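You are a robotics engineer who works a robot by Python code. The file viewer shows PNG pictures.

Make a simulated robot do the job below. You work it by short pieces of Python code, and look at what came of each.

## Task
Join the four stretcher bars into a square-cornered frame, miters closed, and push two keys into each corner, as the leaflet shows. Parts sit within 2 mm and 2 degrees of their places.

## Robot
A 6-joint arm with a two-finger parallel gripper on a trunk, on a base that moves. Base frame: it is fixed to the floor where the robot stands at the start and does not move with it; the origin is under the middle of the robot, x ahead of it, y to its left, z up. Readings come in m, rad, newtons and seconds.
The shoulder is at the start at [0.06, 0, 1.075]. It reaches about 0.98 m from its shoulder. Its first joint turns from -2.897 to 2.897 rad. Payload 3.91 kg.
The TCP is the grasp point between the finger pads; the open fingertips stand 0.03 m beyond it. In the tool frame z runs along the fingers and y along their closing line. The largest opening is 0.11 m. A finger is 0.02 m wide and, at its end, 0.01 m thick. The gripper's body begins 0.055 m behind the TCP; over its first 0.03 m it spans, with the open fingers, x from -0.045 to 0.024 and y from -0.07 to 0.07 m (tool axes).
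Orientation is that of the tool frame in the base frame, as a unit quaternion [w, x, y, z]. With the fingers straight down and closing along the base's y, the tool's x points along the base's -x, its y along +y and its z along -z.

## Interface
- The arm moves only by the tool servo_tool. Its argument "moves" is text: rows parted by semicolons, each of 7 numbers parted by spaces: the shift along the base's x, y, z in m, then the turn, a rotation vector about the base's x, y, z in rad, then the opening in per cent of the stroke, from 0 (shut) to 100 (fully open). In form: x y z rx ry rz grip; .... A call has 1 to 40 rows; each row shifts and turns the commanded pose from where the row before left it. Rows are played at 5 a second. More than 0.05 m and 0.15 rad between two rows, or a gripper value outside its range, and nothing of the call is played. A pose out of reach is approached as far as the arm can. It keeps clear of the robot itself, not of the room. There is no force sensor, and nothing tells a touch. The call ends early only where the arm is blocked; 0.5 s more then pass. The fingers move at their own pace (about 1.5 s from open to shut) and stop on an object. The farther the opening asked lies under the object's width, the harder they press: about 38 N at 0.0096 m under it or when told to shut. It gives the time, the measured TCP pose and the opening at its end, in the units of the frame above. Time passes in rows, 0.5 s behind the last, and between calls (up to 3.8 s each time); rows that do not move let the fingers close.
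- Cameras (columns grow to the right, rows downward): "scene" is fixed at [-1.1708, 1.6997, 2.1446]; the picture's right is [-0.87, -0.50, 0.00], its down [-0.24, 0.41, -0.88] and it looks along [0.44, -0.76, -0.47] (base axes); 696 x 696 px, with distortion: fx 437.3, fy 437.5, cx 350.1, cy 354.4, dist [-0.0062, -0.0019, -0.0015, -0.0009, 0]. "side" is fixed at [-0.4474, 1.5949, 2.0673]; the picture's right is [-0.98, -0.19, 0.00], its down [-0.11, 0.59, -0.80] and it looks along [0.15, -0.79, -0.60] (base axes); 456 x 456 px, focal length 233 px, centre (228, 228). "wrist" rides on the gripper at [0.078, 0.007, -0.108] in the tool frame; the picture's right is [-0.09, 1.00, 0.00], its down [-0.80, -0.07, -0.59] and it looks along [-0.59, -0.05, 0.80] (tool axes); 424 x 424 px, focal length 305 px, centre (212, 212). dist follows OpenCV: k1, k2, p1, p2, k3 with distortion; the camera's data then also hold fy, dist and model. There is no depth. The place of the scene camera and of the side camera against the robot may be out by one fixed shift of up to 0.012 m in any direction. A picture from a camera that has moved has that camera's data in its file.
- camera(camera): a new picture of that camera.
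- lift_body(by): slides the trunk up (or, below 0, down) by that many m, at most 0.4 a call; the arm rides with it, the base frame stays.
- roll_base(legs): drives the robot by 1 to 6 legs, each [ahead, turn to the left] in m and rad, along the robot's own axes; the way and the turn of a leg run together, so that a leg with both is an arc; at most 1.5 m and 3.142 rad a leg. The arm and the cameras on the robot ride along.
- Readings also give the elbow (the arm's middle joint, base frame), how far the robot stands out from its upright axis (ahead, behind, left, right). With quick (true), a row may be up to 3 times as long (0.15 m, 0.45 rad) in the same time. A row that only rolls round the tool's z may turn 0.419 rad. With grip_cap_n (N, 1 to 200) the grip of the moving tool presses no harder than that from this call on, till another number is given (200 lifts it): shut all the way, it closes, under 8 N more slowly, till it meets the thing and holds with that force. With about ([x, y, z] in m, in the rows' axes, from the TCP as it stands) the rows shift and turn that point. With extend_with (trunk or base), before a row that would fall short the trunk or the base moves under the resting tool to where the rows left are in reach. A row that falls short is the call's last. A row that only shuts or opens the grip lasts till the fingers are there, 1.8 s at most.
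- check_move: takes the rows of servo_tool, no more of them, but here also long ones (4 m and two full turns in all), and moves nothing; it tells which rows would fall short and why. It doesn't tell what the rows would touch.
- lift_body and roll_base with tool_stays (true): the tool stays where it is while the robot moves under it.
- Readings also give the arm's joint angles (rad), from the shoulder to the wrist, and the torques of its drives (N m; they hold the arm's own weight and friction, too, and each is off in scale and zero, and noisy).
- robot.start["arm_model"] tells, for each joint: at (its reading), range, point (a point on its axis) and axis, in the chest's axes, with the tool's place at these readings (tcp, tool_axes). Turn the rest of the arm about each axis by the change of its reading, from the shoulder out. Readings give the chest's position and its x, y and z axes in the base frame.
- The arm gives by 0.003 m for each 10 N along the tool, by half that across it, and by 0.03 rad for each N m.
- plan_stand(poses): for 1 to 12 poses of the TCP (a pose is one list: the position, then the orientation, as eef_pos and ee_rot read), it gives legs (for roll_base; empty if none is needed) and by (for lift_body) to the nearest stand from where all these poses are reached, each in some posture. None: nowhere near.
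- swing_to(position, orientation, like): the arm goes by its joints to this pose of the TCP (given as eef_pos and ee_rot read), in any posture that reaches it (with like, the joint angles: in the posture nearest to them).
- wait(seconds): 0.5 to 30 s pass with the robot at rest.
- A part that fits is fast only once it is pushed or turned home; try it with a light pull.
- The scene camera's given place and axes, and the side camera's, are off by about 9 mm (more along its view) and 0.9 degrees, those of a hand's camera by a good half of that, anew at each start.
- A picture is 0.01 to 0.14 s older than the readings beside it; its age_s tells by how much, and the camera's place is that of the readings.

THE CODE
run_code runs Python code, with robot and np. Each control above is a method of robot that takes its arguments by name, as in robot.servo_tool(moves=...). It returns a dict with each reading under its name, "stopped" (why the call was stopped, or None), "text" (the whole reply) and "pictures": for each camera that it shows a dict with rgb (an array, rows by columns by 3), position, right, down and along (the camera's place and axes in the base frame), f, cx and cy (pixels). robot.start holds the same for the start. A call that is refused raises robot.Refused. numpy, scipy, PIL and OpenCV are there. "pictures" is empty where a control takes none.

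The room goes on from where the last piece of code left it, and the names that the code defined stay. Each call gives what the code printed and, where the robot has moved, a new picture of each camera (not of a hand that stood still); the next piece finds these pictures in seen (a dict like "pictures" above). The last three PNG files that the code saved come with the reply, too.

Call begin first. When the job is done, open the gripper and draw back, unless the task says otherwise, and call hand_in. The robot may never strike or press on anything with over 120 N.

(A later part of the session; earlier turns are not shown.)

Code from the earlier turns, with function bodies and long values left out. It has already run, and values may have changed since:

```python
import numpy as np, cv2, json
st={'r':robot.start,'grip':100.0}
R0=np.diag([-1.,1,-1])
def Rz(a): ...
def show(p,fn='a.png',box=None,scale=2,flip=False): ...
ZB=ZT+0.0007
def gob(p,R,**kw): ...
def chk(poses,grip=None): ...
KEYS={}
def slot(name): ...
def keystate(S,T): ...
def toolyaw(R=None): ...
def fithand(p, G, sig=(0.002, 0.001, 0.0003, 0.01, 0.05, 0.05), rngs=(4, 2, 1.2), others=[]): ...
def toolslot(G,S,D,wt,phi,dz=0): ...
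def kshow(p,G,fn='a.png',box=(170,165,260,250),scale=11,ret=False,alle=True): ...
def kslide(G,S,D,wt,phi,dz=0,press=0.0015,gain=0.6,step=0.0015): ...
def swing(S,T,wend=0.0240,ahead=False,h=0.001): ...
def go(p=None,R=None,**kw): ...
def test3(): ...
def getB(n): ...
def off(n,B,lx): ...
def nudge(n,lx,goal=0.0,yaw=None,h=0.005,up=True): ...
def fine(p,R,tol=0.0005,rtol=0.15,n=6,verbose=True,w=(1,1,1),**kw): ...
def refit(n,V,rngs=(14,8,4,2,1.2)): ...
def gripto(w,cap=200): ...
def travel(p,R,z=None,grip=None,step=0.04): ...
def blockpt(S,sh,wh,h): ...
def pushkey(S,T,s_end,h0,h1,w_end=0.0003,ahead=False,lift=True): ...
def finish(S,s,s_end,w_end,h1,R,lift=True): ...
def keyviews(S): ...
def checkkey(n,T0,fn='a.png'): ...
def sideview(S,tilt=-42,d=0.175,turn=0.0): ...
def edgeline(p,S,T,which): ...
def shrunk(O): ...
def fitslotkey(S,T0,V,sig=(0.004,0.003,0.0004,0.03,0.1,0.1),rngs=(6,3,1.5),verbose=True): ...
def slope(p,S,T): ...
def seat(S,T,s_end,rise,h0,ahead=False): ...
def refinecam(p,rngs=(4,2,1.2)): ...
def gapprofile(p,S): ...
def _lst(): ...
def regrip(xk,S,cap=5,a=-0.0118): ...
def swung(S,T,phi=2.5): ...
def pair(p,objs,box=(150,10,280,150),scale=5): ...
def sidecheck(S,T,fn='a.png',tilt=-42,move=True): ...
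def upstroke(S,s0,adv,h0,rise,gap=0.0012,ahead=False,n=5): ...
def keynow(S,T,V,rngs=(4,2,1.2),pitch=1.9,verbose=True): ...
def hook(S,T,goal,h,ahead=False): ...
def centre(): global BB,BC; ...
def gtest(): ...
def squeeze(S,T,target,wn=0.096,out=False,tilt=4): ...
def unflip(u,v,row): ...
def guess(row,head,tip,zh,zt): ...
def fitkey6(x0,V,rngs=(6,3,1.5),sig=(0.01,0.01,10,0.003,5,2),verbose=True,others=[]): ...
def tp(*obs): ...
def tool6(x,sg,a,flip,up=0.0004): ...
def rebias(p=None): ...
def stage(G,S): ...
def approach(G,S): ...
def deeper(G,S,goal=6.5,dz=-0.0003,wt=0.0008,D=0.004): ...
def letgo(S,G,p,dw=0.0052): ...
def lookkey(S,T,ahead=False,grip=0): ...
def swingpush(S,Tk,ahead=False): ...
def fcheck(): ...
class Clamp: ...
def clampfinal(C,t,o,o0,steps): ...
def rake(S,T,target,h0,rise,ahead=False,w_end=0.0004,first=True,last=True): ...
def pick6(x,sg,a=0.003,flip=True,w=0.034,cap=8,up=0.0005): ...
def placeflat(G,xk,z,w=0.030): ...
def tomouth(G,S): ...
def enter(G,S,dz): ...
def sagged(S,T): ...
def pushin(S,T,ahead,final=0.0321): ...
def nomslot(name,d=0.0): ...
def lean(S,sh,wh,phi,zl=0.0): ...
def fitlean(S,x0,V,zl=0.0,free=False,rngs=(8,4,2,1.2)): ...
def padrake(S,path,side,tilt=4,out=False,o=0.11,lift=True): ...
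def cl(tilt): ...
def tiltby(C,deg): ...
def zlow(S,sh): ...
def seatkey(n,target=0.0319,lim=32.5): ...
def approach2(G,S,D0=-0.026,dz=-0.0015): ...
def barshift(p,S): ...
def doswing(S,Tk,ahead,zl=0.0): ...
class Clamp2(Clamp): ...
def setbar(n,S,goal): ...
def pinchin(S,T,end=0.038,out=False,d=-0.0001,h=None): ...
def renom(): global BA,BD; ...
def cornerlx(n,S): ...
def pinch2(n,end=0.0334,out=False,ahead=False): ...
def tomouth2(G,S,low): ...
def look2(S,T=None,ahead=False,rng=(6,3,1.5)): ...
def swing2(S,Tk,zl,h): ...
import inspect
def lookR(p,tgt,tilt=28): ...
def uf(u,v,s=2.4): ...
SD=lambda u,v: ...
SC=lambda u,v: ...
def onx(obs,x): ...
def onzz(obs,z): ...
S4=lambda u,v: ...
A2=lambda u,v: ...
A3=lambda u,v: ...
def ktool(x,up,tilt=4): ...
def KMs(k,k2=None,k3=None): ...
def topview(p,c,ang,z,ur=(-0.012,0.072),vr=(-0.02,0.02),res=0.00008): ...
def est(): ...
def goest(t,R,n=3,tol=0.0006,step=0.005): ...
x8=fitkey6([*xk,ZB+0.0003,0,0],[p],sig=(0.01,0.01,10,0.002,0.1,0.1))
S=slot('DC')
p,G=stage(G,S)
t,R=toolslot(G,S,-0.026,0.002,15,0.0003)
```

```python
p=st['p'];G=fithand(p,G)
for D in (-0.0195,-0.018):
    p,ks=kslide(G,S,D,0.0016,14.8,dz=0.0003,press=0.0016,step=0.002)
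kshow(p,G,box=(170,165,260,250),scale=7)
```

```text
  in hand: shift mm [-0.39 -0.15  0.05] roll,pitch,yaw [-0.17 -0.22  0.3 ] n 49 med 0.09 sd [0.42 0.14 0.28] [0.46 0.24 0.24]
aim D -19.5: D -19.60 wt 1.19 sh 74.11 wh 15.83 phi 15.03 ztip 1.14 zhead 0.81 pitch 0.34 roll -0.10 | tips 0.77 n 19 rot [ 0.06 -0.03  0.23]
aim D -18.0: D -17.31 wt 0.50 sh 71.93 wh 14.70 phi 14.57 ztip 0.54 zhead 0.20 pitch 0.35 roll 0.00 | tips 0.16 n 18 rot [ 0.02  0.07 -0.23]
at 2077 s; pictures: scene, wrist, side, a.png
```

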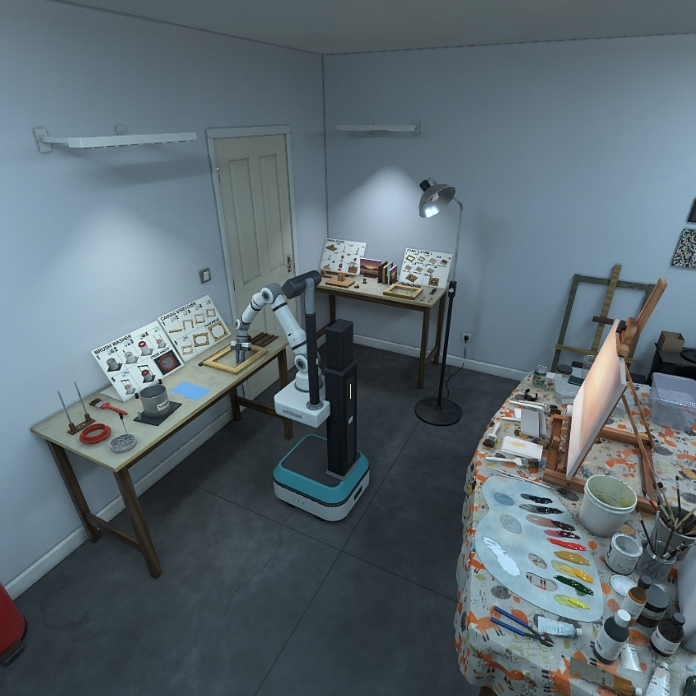

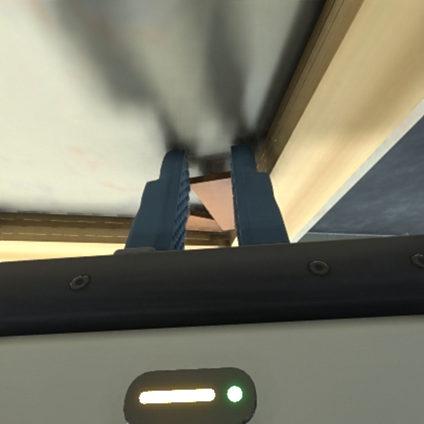

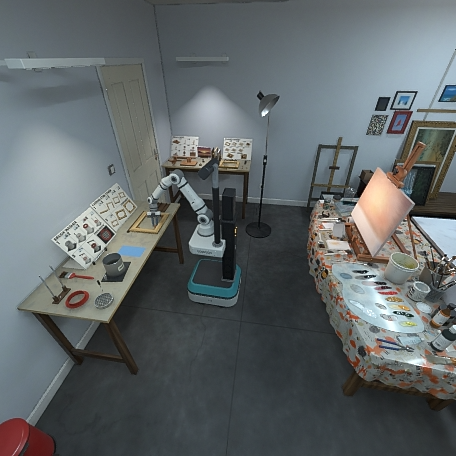

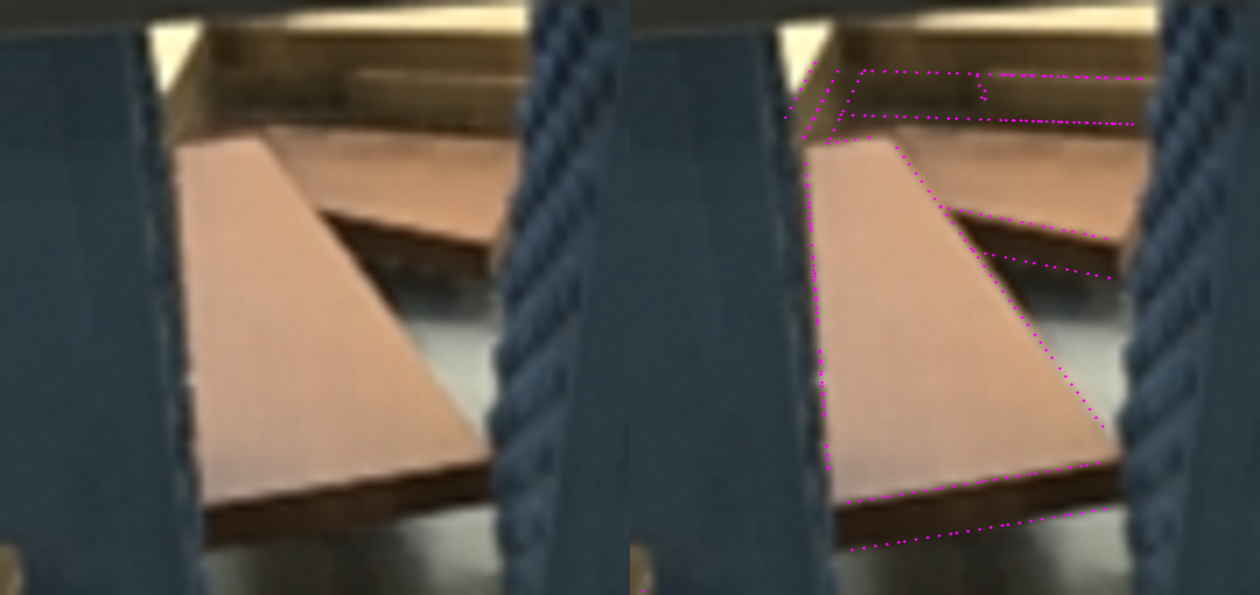

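```python
PR=0.002
for D in (-0.014,-0.009):
    p,ks=kslide(G,S,D,0.0014,14.8,dz=0.0003,press=PR,step=0.002)
dz=-0.0002
for D in (-0.0068,-0.0055,-0.0047):
    p,ks=kslide(G,S,D,0.0012,14.8,dz=dz,press=PR);b0=barshift(p,S)
    if D>-0.006: dz-=0.4*(ks['ztip']+0.05)/1000
for i in range(3):
    if abs(ks['ztip'])<0.3: break
    p,ks=kslide(G,S,-0.0045+0.0002*i,0.0012,14.8,dz=dz,press=PR);dz-=0.4*(ks['ztip']+0.05)/1000
print('   bar',b0)
for D in (-0.002,0.0005):
    p,ks=kslide(G,S,D,0.0011,14.8,dz=dz,press=PR);dz-=0.4*(ks['ztip']+0.05)/1000;b=barshift(p,S);print('   bar',b)
    if b and b0 and b[0]-b0[0]>0.9: print('BUMP');break
kshow(p,G,box=(170,180,260,250),scale=7);print(dz)
```

```text
aim D -14.0: D -13.64 wt 1.33 sh 68.28 wh 15.45 phi 14.49 ztip 0.53 zhead 0.32 pitch 0.22 roll -0.10 | tips 0.30 n 17 rot [-0.05 -0.08 -0.31]
aim D -9.0: D -7.64 wt 1.34 sh 62.15 wh 15.96 phi 15.01 ztip 0.19 zhead -0.05 pitch 0.24 roll -0.01 | tips -0.07 n 14 rot [-0.07  0.01  0.21]
aim D -6.8: D -7.31 wt 0.79 sh 61.80 wh 15.50 phi 15.12 ztip -0.20 zhead 0.14 pitch -0.34 roll -0.09 | tips 0.19 n 16 rot [-0.1  -0.17  0.32]
aim D -5.5: D -6.19 wt 1.42 sh 60.79 wh 15.72 phi 14.68 ztip -0.27 zhead 0.15 pitch -0.43 roll 0.03 | tips 0.22 n 15 rot [-0.23 -0.09 -0.12]
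aim D -4.7: D -4.60 wt 1.90 sh 59.19 wh 16.21 phi 14.69 ztip -0.38 zhead -0.42 pitch 0.05 roll -0.06 | tips -0.42 n 16 rot [ 0.16  0.   -0.11]
aim D -4.5: D -4.70 wt 1.89 sh 59.29 wh 16.21 phi 14.69 ztip -0.32 zhead -0.39 pitch 0.07 roll -0.07 | tips -0.39 n 15 rot [ 0.06 -0.04 -0.11]
aim D -4.3: D -3.77 wt 1.60 sh 58.40 wh 15.78 phi 14.55 ztip 0.06 zhead -0.09 pitch 0.16 roll 0.10 | tips -0.10 n 16 rot [-0.03  0.12 -0.25]
   bar (np.float64(-0.11), 69)
aim D -2.0: D -1.79 wt 0.44 sh 56.42 wh 14.63 phi 14.57 ztip 0.34 zhead 0.20 pitch 0.15 roll 0.07 | tips 0.19 n 16 rot [ 0.02  0.11 -0.23]
   bar (np.float64(0.33), 71)
aim D 0.5: D 1.34 wt 0.98 sh 53.13 wh 15.76 phi 15.17 ztip 0.36 zhead 0.19 pitch 0.17 roll 0.08 | tips 0.18 n 16 rot [0.18 0.17 0.37]
   bar (np.float64(0.39), 85)
-0.00023769911972104294
at 2083 s; pictures: scene, wrist, side, a.png
```

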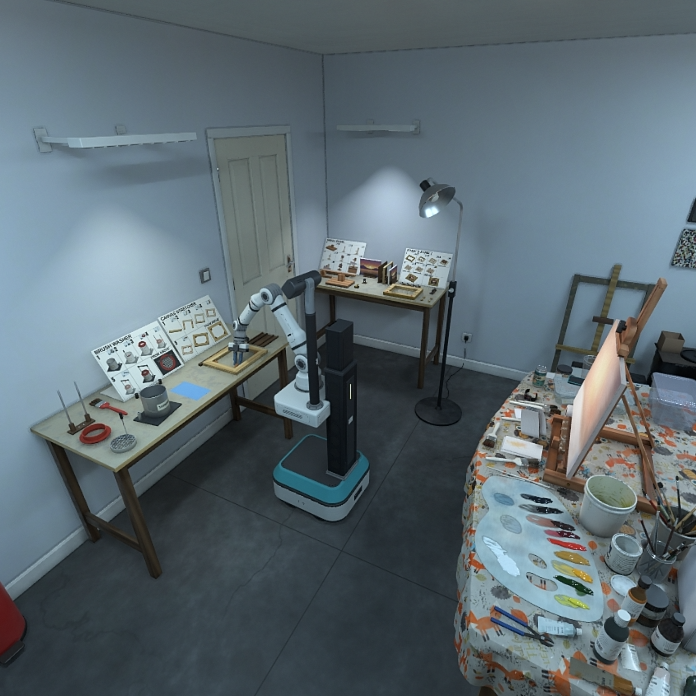

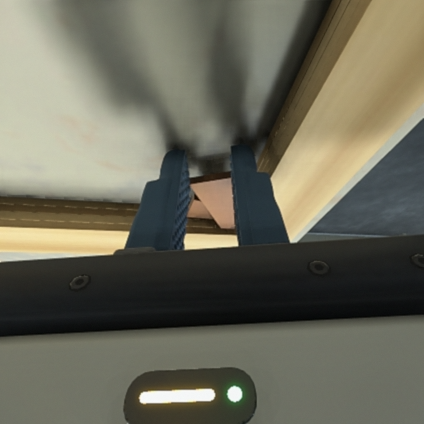

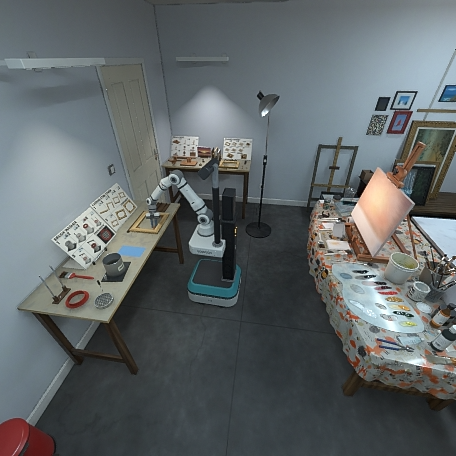

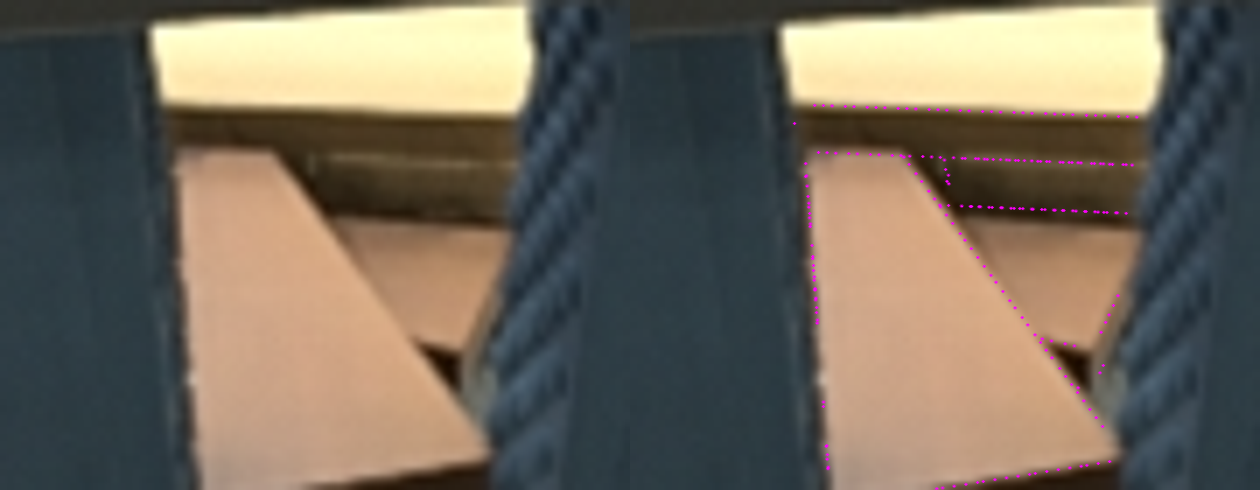

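```python
D=0.003
for i in range(6):
    p,ks=kslide(G,S,D,0.0007,14.8,dz=dz-0.0001,press=PR);b=barshift(p,S);print('   bar',b)
    if ks['D']>6.6 or (b and b[0]>1.5): break
    D+=min(0.003,max(0.0006,(7.1-ks['D'])/1000*0.8))
    if D>0.0105: break
kshow(p,G,box=(170,170,260,250),scale=7)
```

```text
aim D 3.0: D 4.01 wt -0.00 sh 50.48 wh 14.69 phi 15.09 ztip -0.47 zhead -0.06 pitch -0.42 roll -0.02 | tips 0.01 n 18 rot [-0.08 -0.1   0.29]
   bar (np.float64(0.18), 87)
aim D 5.5: D 5.90 wt -0.14 sh 48.67 wh 14.27 phi 14.80 ztip -0.33 zhead 0.18 pitch -0.52 roll 0.09 | tips 0.26 n 18 rot [-0.21 -0.03 -0.  ]
   bar (np.float64(0.38), 90)
aim D 6.4: D 6.77 wt 0.29 sh 47.83 wh 14.58 phi 14.67 ztip 0.09 zhead 0.22 pitch -0.13 roll 0.06 | tips 0.25 n 17 rot [ 0.15  0.1  -0.13]
   bar (np.float64(0.4), 95)
at 2085 s; pictures: scene, wrist, side, a.png
```

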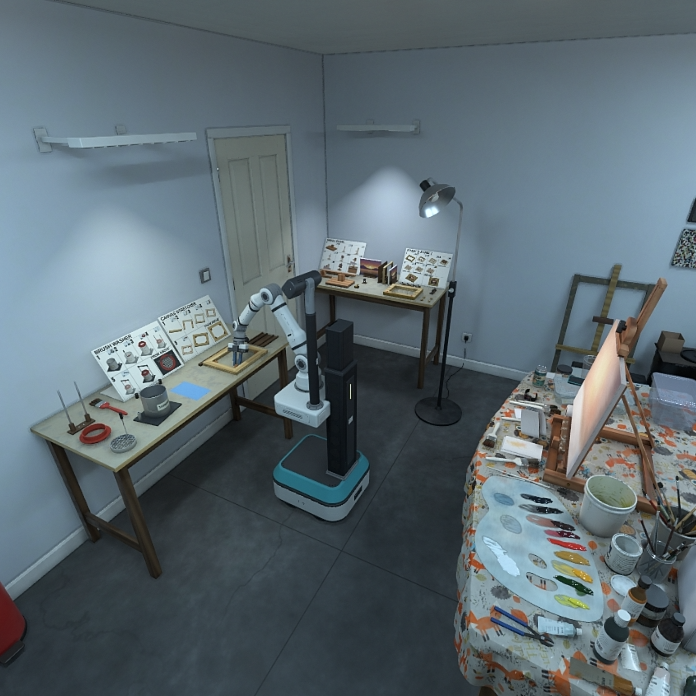

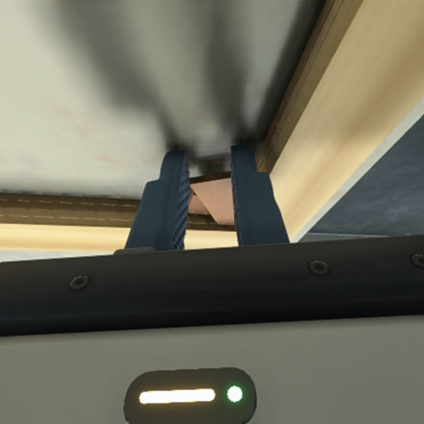

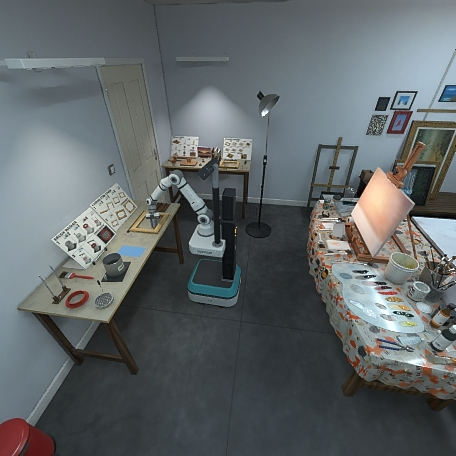

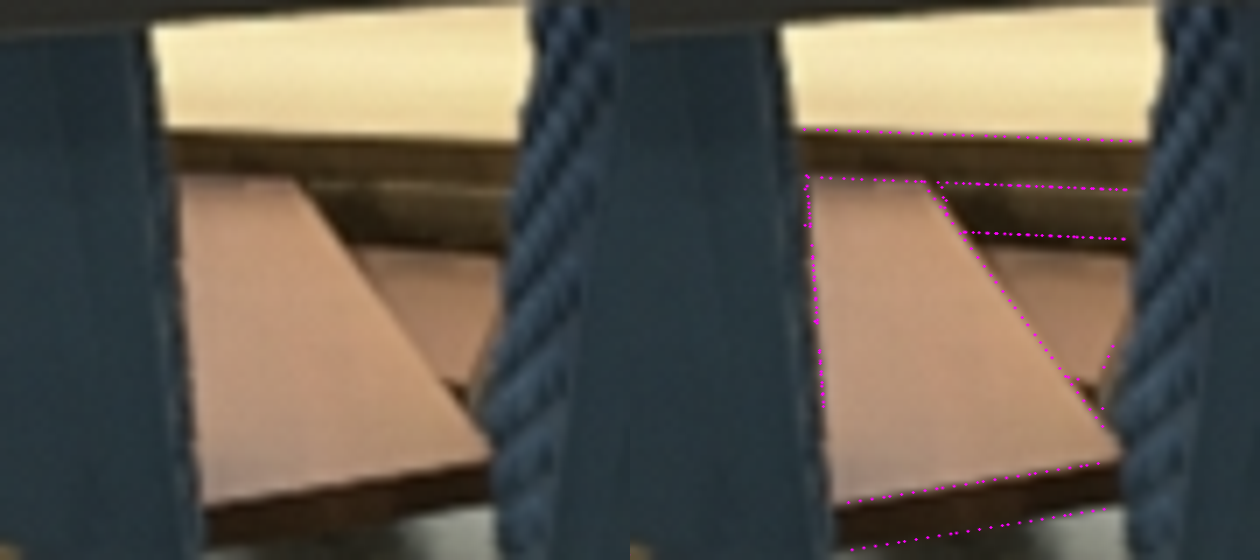

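```python
p,Tk=letgo(S,G,p)
ks=keystate(S,Tk);pl=p
go(st['cp']+[0,0,0.02],quiet=True);st['tight']=False;gripto(0)
p,S=look2(S,Tk,rng=(4,2,1.2))
Tk=fitlean(S,[0.0478,0.0146,14.7],[p,pl],zl=0.005,free=True)
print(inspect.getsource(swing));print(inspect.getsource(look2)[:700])
show(p,'a.png',box=(100,0,330,200),scale=4)
```

```text
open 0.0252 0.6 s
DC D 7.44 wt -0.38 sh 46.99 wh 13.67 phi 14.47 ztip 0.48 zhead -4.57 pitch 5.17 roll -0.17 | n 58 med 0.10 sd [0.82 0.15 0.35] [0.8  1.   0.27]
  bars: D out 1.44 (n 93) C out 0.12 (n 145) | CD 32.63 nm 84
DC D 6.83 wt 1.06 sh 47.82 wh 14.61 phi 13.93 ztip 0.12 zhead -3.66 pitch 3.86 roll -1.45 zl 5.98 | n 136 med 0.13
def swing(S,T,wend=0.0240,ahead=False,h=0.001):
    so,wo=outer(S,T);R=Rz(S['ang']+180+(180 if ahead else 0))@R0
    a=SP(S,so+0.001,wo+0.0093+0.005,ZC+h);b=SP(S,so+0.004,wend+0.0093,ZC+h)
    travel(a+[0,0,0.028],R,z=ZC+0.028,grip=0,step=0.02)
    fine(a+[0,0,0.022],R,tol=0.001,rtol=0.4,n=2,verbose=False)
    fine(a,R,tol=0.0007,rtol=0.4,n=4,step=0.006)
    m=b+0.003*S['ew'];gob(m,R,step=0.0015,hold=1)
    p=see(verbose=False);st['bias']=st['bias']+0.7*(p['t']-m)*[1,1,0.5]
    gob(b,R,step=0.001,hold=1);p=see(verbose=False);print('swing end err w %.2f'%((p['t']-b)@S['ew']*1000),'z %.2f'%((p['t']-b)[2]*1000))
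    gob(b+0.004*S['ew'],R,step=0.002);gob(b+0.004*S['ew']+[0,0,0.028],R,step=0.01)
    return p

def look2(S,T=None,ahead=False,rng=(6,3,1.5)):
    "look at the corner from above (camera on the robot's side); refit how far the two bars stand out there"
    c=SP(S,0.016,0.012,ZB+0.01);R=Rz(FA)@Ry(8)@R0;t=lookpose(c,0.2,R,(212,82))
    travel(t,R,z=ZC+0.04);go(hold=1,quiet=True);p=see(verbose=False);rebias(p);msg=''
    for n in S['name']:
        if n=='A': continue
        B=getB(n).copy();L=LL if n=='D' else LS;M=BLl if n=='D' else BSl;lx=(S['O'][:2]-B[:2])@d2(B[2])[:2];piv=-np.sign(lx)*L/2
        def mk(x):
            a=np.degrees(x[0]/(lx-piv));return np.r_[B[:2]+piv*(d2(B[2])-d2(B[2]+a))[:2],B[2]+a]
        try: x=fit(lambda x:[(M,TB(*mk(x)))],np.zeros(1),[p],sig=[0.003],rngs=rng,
at 2095 s; pictures: scene, wrist, side, a.png
```

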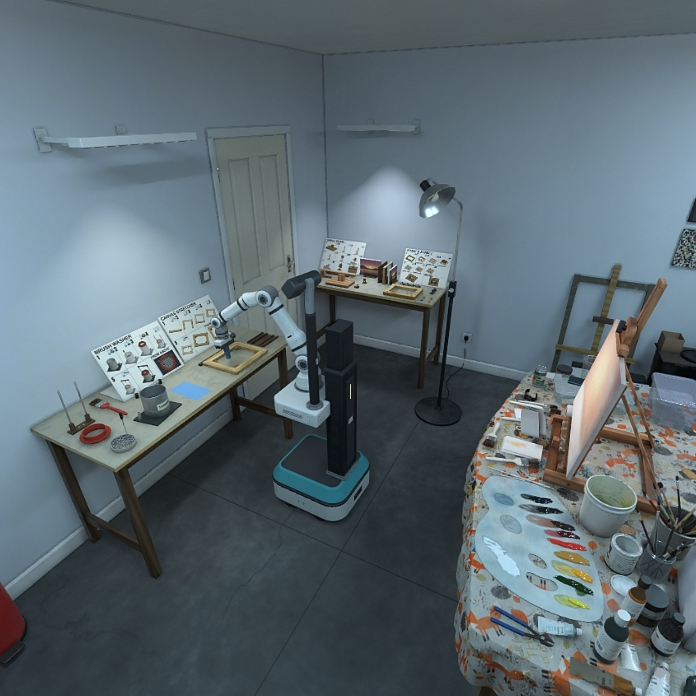

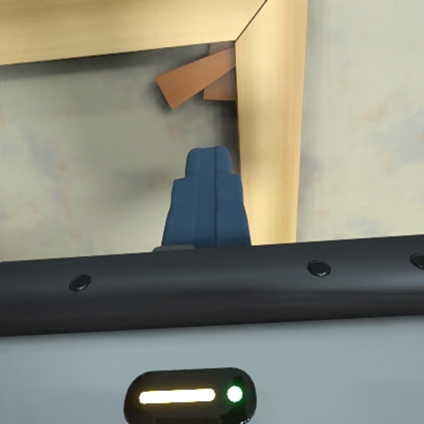

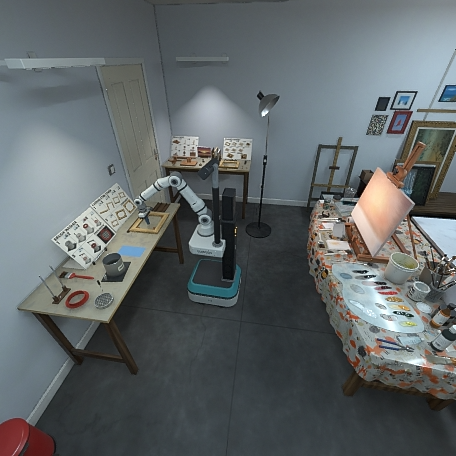

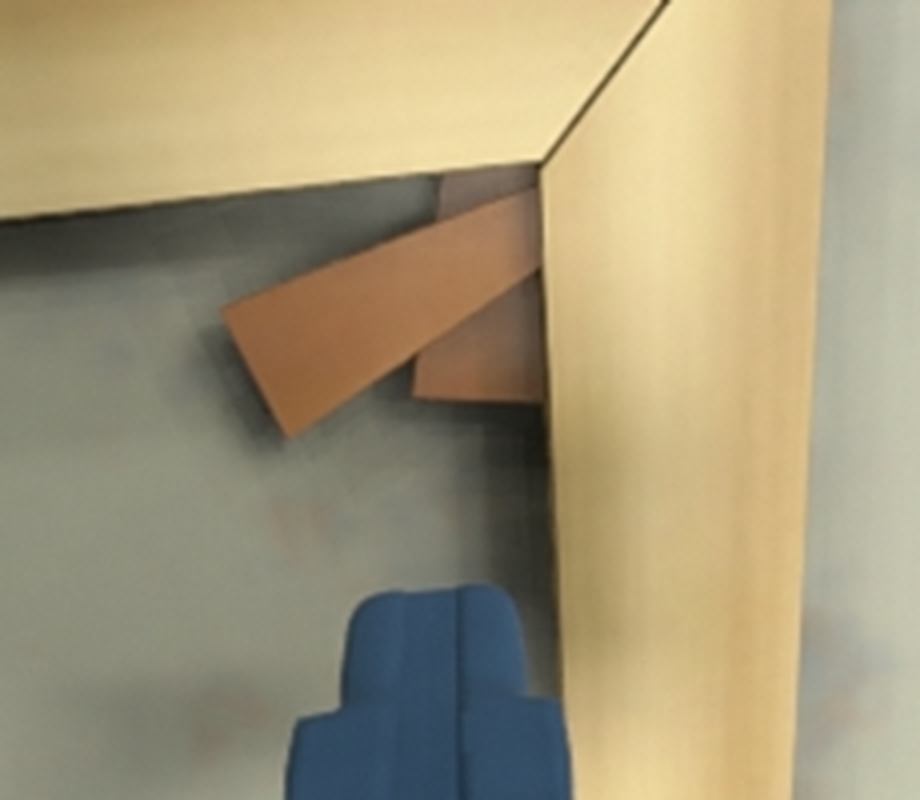

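```python
KEYS['_']=Tk
nudge('D',-0.11,goal=0.0)
del KEYS['_']
p,S=look2(slot('DC'),Tk,rng=(4,2,1.2));ks=keystate(S,Tk)
Tk=fitlean(S,[ks['sh']/1000,ks['wh']/1000,ks['phi']],[p],zl=0.0058)
p,S,Tk=swing2(S,Tk,0.0058,0.002)
show(p,'a.png',box=(100,0,330,200),scale=4)
```

```text
nudge D steps 6 finger -0.11 out at lx -0.71, ends -0.82 -0.06
  bars: D out -0.65 (n 93) C out 0.71 (n 144) | CD 32.63 nm 84
DC D 6.07 wt 0.70 sh 48.54 wh 14.36 phi 14.05 ztip 0.08 zhead -3.83 pitch 4.00 roll -1.52 zl 5.80 | n 78 med 0.17
fine 3 err mm [0.28 0.62 0.37] deg [-0.3  -0.06  0.03] n 17 open 0.0
swing end err w -0.02 z 0.50
  bars: D out -0.68 (n 91) C out 0.68 (n 142) | CD 32.45 nm 87
DC D 8.33 wt 3.64 sh 47.94 wh 2.73 phi -0.93 ztip 0.19 zhead -4.03 pitch 4.31 roll -0.44 zl 5.80 | n 78 med 0.10
at 2130 s; pictures: scene, wrist, side, a.png
```

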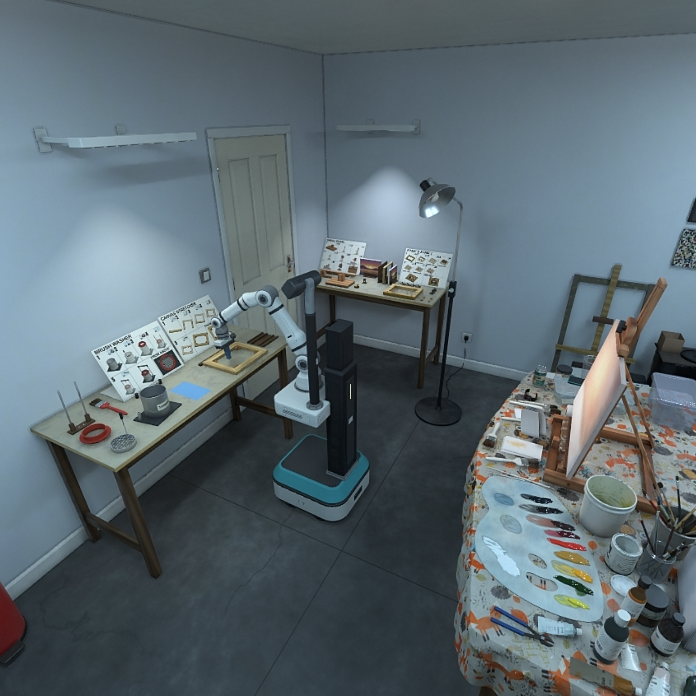

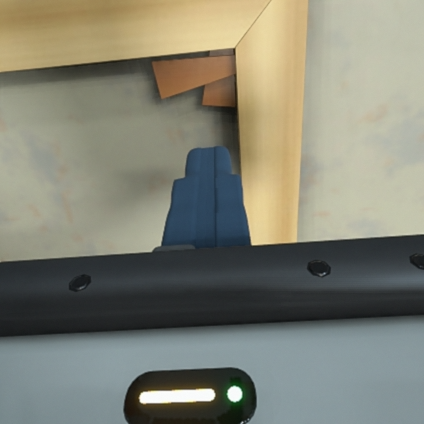

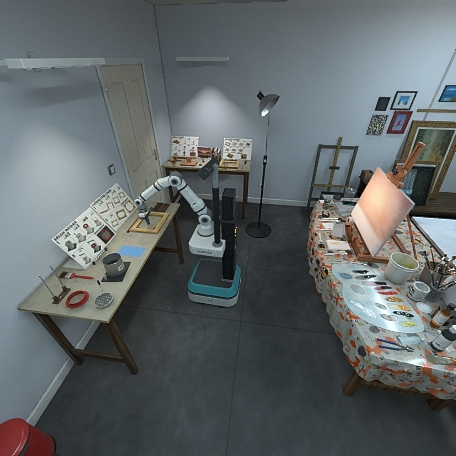

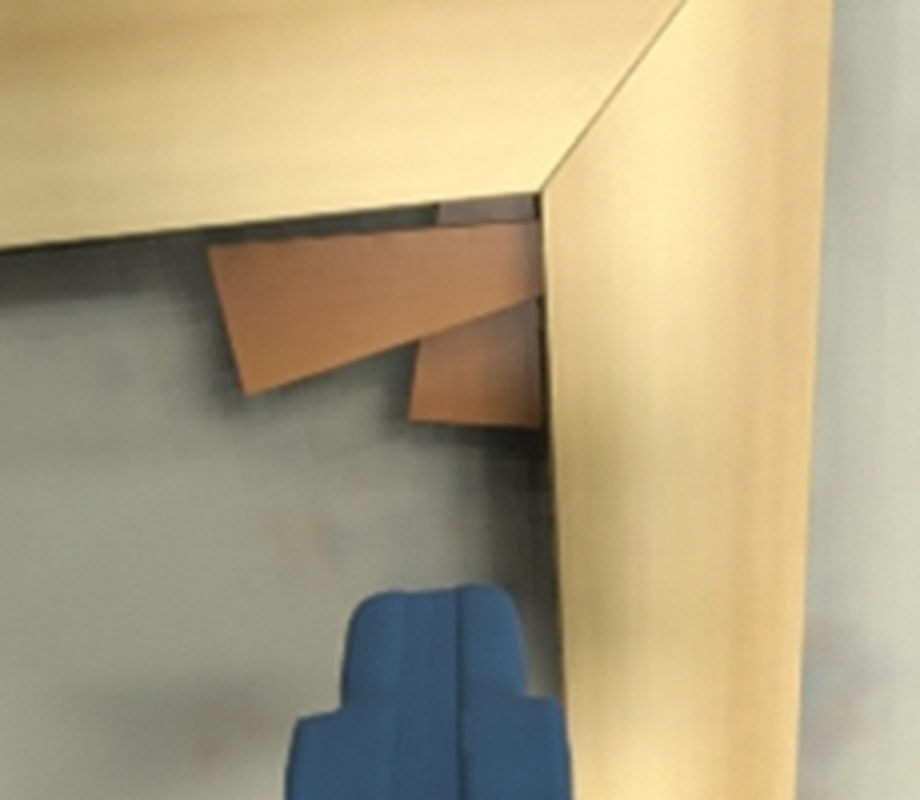

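```python
Sn=nomslot('DC',0.0002);C=Clamp2(Sn,out=True);t,o=C.solve(0.043,0.0024,0.0002,0.0046);print(t,o,toolyaw(C.R),C.R[:,2])
chk([(t+[0,0,0.04],C.R),(t,C.R)])
T1=pinchin(S,Tk,out=True,d=0.0002,h=0.002)
pq=st['pq']
p,S=look2(slot('DC'),T1,rng=(3,1.5));Tk=keynow(S,T1,[p],rngs=(6,3,1.5))
show(pq,'a.png',box=(30,60,400,260),scale=3);show(p,'b.png',box=(100,0,330,200),scale=4)
```

```text
[0.5175 0.112  0.8536] 0.08119998277329862 2.627939564713614 [-0.0012  0.0261 -0.9997]
every row is in reach
  start open 96.8 head 50.71 side 4.46 h 2.42 gap 8.10 n 5 [ 0.05 -7.    0.03]
   open 80.8 head 42.18 side 4.08 h 2.32 gap 0.62 n 0 [ 0.15 -7.11  0.01]
   open 76.0 head 37.36 side 3.34 h 2.67 gap 0.62 n 0 [ 0.28 -6.72  0.02]
  bars: D out 0.19 (n 93) C out -1.05 (n 149) | CD 32.67 nm 48
DC D 19.99 wt 0.21 sh 36.42 wh -0.06 phi -0.27 ztip 0.37 zhead -1.43 pitch 1.83 roll -0.02 | n 62 med 0.18 sd [0.11 0.13 0.2 ] [0.29 0.28 0.25]
at 2142 s; pictures: scene, wrist, side, a.png, b.png
```

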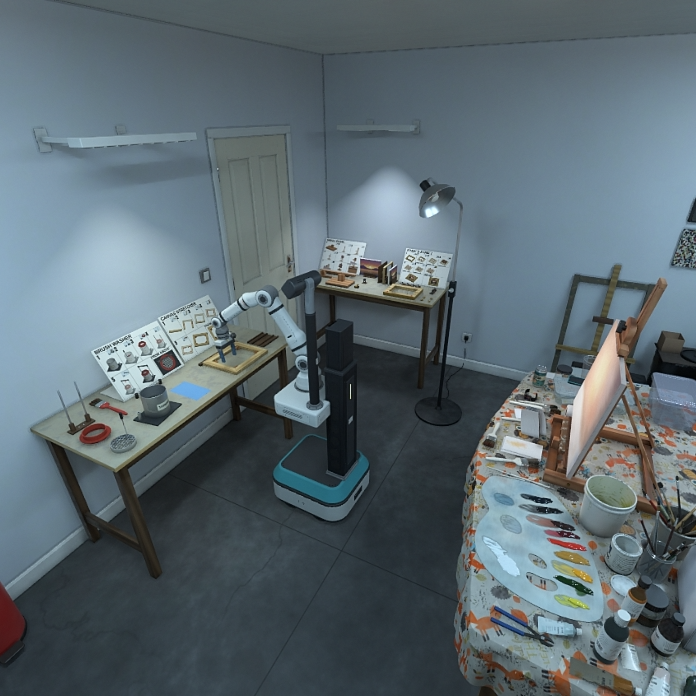

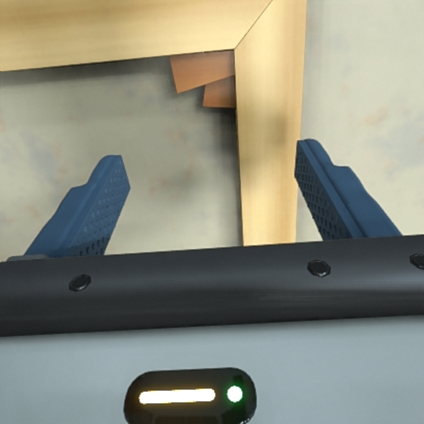

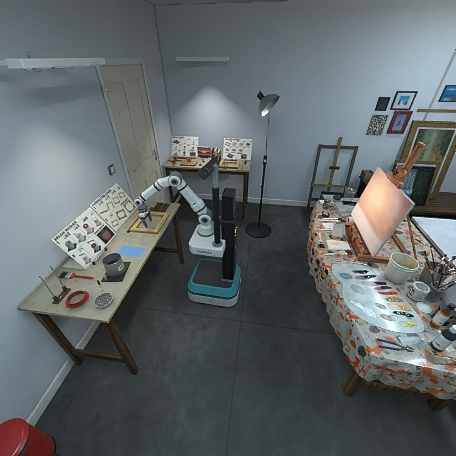

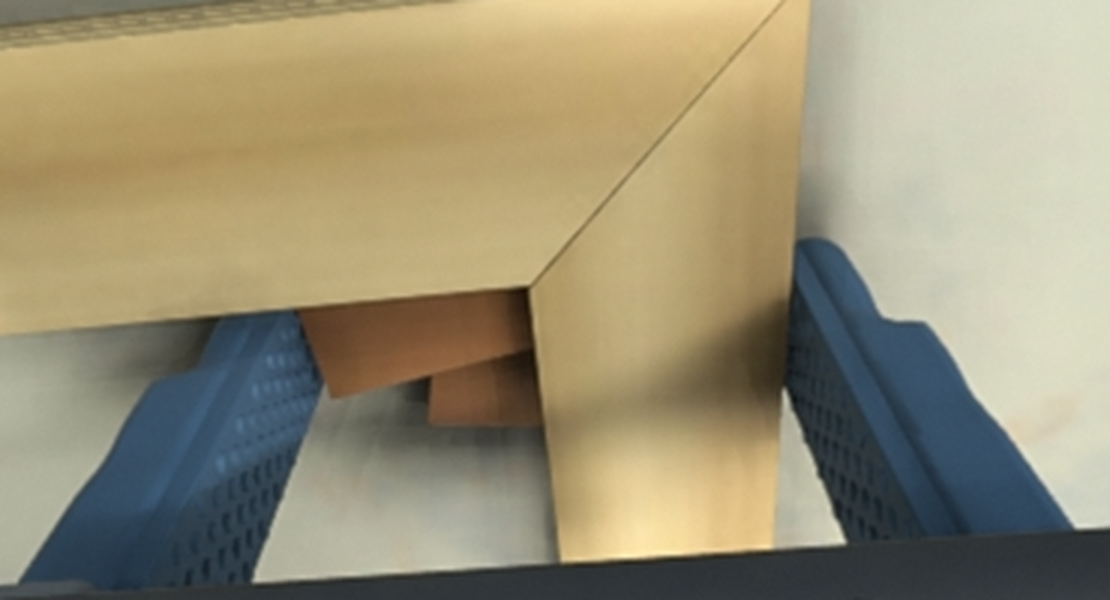

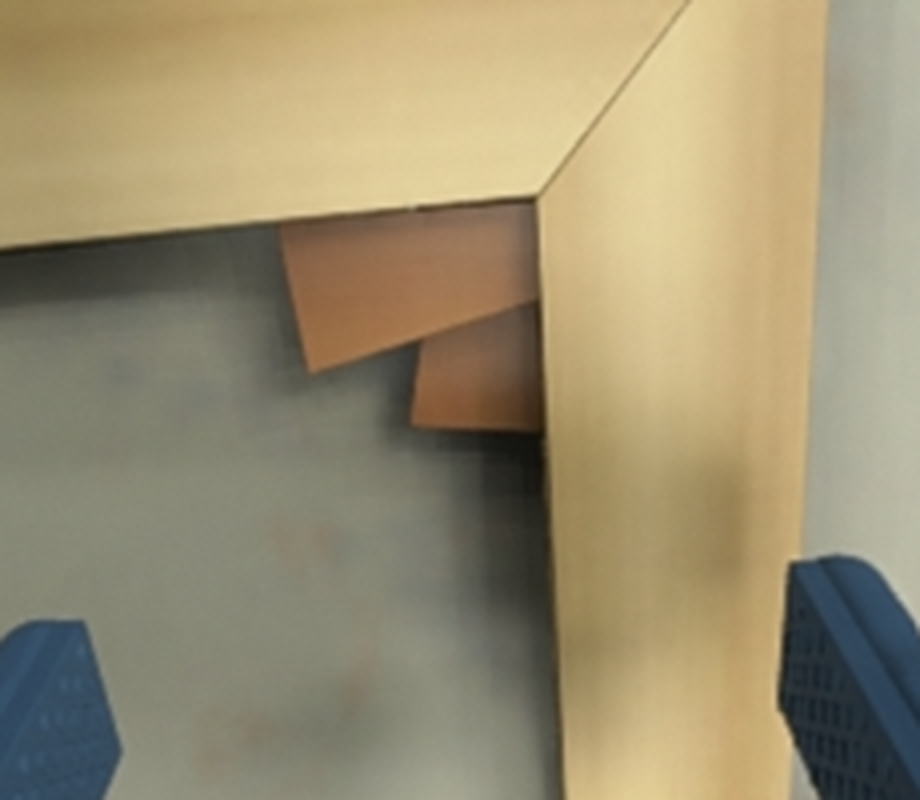

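```python
KEYS['DC']=Tk
fcheck()
```

```text
A [-0.37  2.17 89.94] B [-127.26 -150.87   -0.1 ] C [-127.27  153.98  180.22] D [-254.05    2.2   -89.94] size 253.68 304.85
B [0.46, 0.68, 0.91]  C [-0.05, -0.54, -1.02]  D [0.15, -0.0, -0.15]
CA D 24.93 wt 0.07 sh 31.48 wh -0.03 phi -0.10 ztip 0.38 zhead -1.51 pitch 1.94 roll 0.02 | n 50 med 0.20 sd [0.12 0.19 0.2 ] [0.29 0.29 0.37]
AC D 24.54 wt -0.31 sh 31.87 wh -0.42 phi -0.11 ztip 0.40 zhead -1.43 pitch 1.88 roll -0.00 | n 26 med 0.14 sd [0.13 0.33 0.2 ] [0.29 0.29 0.54]
BD D 24.45 wt -0.04 sh 31.96 wh -0.11 phi -0.07 ztip 0.42 zhead -1.43 pitch 1.89 roll 0.00 | n 42 med 0.08 sd [0.17 0.19 0.2 ] [0.29 0.28 0.39]
DB D 23.05 wt 0.39 sh 33.36 wh 0.60 phi 0.21 ztip 0.38 zhead -1.48 pitch 1.90 roll 0.00 | n 26 med 0.09 sd [0.15 0.33 0.2 ] [0.29 0.29 0.53]
BA D 24.93 wt 0.02 sh 31.48 wh -0.08 phi -0.10 ztip 0.41 zhead -1.47 pitch 1.91 roll -0.01 | n 28 med 0.10 sd [0.13 0.33 0.2 ] [0.29 0.29 0.55]
AB D 23.67 wt -0.28 sh 32.74 wh -0.30 phi -0.02 ztip 0.43 zhead -1.36 pitch 1.83 roll 0.01 | n 48 med 0.23 sd [0.11 0.19 0.2 ] [0.29 0.29 0.37]
CD D 23.96 wt -0.27 sh 32.45 wh -0.19 phi 0.09 ztip 0.40 zhead -1.46 pitch 1.90 roll -0.00 | n 16 med 0.06 sd [0.14 0.39 0.2 ] [0.29 0.29 0.57]
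DC D 19.73 wt 0.20 sh 36.68 wh 0.05 phi -0.15 ztip 0.34 zhead -1.49 pitch 1.87 roll -0.01 | n 48 med 0.14 sd [0.15 0.19 0.2 ] [0.29 0.28 0.36]
at 2150 s; pictures: scene, wrist, side, a.png
```

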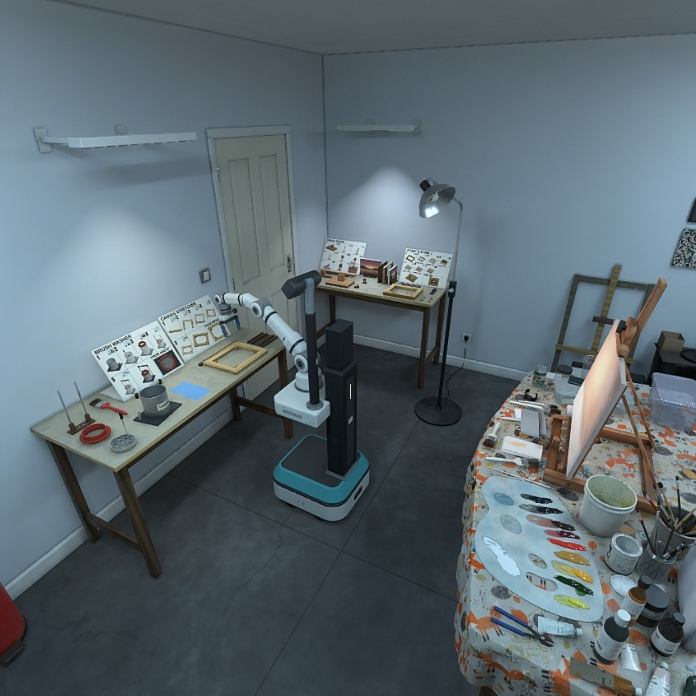

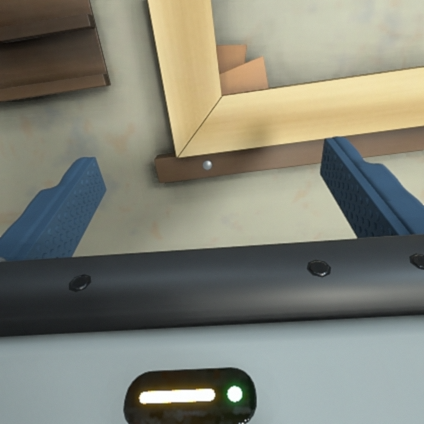

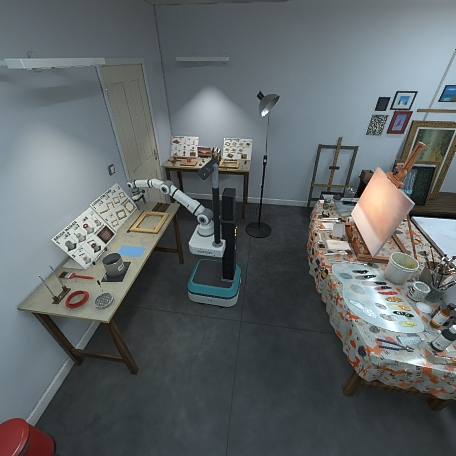

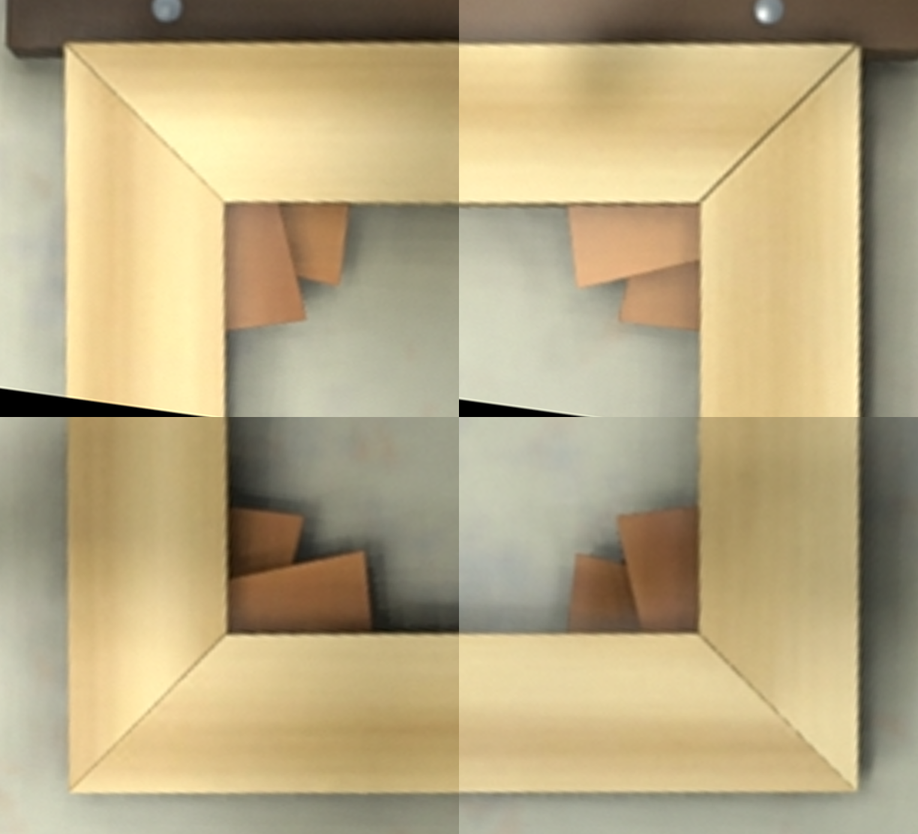

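```python
renom()
pinch2('DC',end=0.0331,out=True)
show(st['pq'],'a.png',box=(30,60,400,260),scale=3);show(st['p'],'b.png',box=(100,0,330,200),scale=4)
```

```text
B [-0.15, 0.07, 0.3]  C [0.56, 0.07, -0.41]  D [0.16, 0.0, -0.16]
  start open 85.7 head 40.59 side 3.80 h 6.64 gap 7.08 n 4 [ 0.03 -6.98  0.  ]
   open 70.9 head 32.57 side 2.51 h 5.07 gap 0.30 n 0 [-0.06 -7.13  0.02]
  bars: D out 0.43 (n 93) C out -0.11 (n 145) | CD 32.77 nm 53
DC D 24.42 wt 0.16 sh 31.99 wh -0.11 phi -0.27 ztip 0.43 zhead -1.41 pitch 1.88 roll -0.01 | n 59 med 0.10 sd [0.09 0.12 0.19] [0.29 0.28 0.25]
at 2161 s; pictures: scene, wrist, side, a.png, b.png
```

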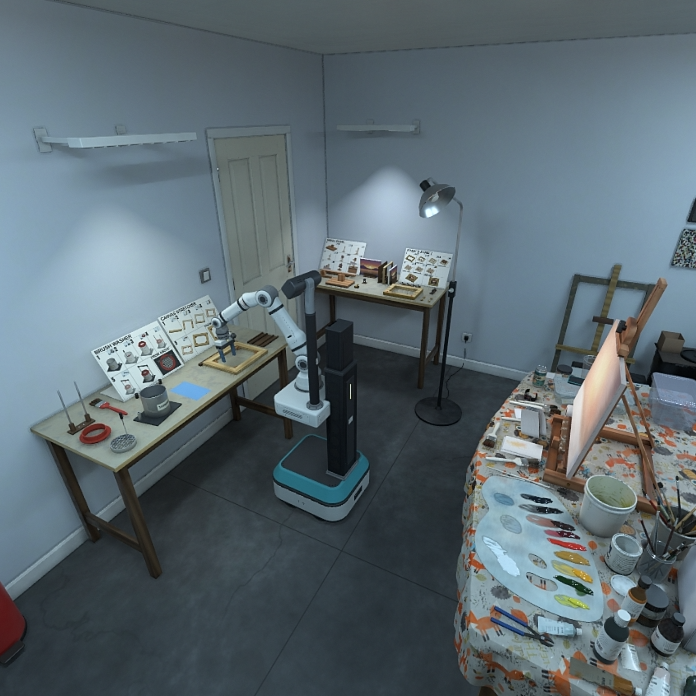

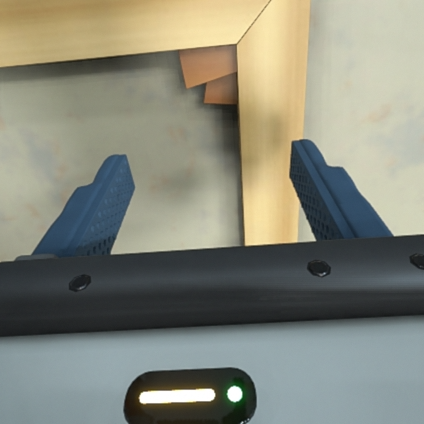

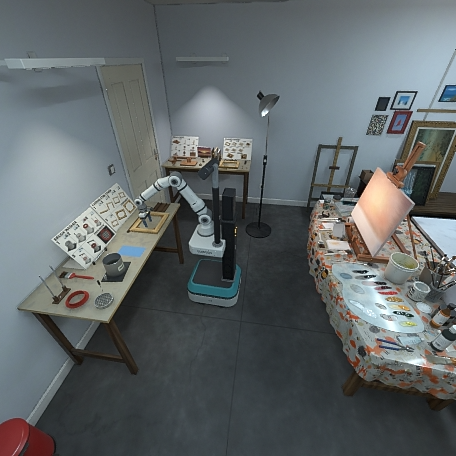

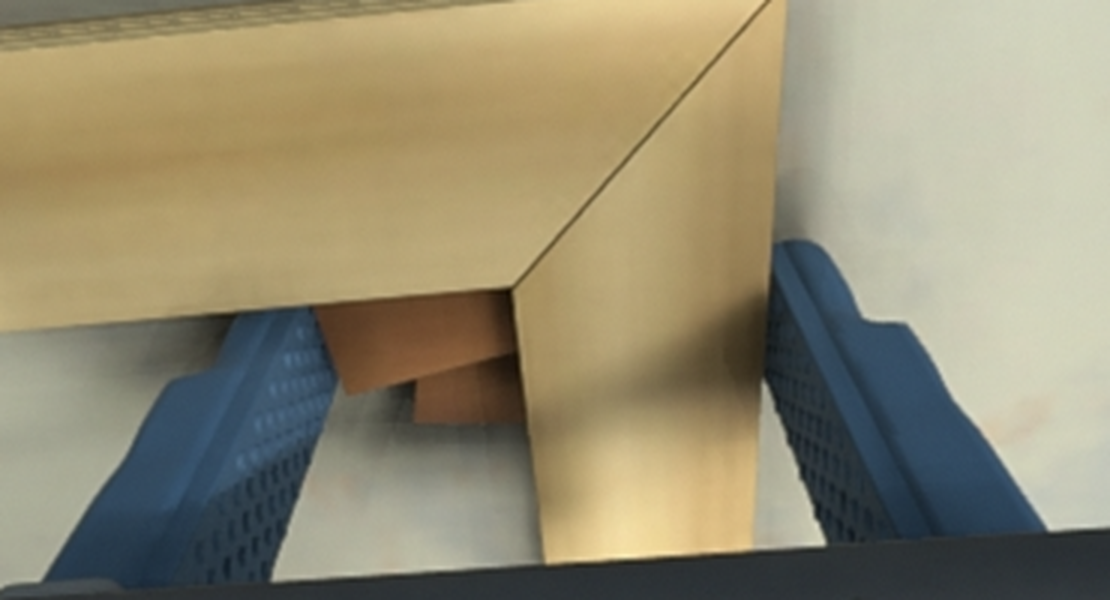

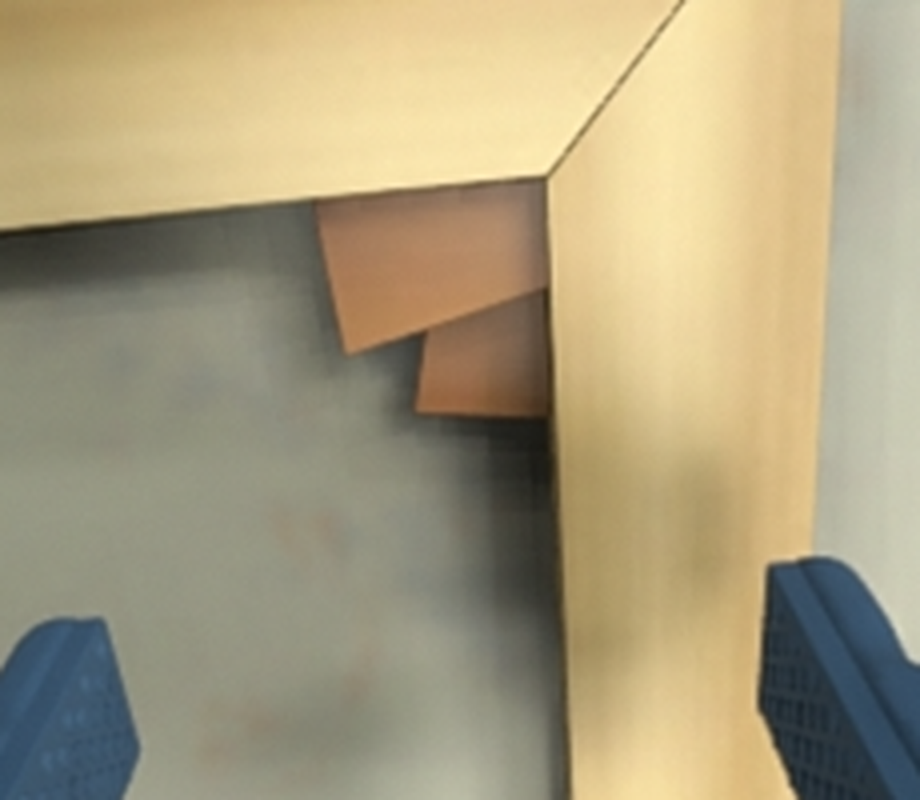

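```python
fcheck();renom()
for n,o in (('DB',True),('AB',False),('CD',False),('CD',True)): print(n,o,toolyaw(Clamp2(nomslot(n,0),out=o).R))
```

```text
A [-0.46  1.56 89.91] B [-127.21 -150.94   -0.09] C [-127.21  154.04  180.16] D [-254.2     1.55  -89.97] size 253.74 304.98
B [-0.05, 0.14, 0.34]  C [0.49, 0.13, -0.22]  D [0.23, 0.15, 0.08]
CA D 24.84 wt -0.12 sh 31.57 wh -0.18 phi -0.06 ztip 0.38 zhead -1.52 pitch 1.94 roll 0.01 | n 51 med 0.20 sd [0.13 0.18 0.2 ] [0.29 0.29 0.36]
AC D 24.54 wt -0.53 sh 31.87 wh -0.55 phi -0.02 ztip 0.42 zhead -1.42 pitch 1.88 roll -0.00 | n 25 med 0.13 sd [0.13 0.33 0.2 ] [0.29 0.29 0.55]
BD D 24.24 wt -0.02 sh 32.17 wh 0.05 phi 0.06 ztip 0.41 zhead -1.42 pitch 1.88 roll -0.00 | n 43 med 0.08 sd [0.16 0.19 0.2 ] [0.29 0.28 0.4 ]
DB D 22.97 wt 0.84 sh 33.44 wh 0.86 phi 0.02 ztip 0.38 zhead -1.48 pitch 1.90 roll -0.00 | n 26 med 0.13 sd [0.17 0.35 0.2 ] [0.29 0.29 0.55]
BA D 25.10 wt 0.18 sh 31.31 wh 0.14 phi -0.04 ztip 0.41 zhead -1.45 pitch 1.91 roll -0.00 | n 29 med 0.15 sd [0.14 0.33 0.2 ] [0.29 0.29 0.54]
AB D 23.65 wt -0.30 sh 32.76 wh -0.29 phi 0.01 ztip 0.44 zhead -1.35 pitch 1.83 roll 0.01 | n 50 med 0.22 sd [0.11 0.19 0.2 ] [0.29 0.29 0.36]
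CD D 24.02 wt -0.19 sh 32.39 wh -0.11 phi 0.09 ztip 0.40 zhead -1.46 pitch 1.90 roll -0.00 | n 15 med 0.08 sd [0.15 0.39 0.2 ] [0.29 0.29 0.58]
DC D 24.30 wt 0.19 sh 32.11 wh 0.05 phi -0.14 ztip 0.39 zhead -1.48 pitch 1.92 roll 0.00 | n 43 med 0.10 sd [0.14 0.18 0.2 ] [0.29 0.28 0.39]
B [-0.06, 0.14, 0.34]  C [0.49, 0.14, -0.21]  D [0.23, 0.15, 0.07]
DB True 2.7928071290385263
AB False 2.672807129038514
CD False 92.92280712903853
CD True -87.07719287096151
at 2168 s; pictures: scene, wrist, side, a.png
```

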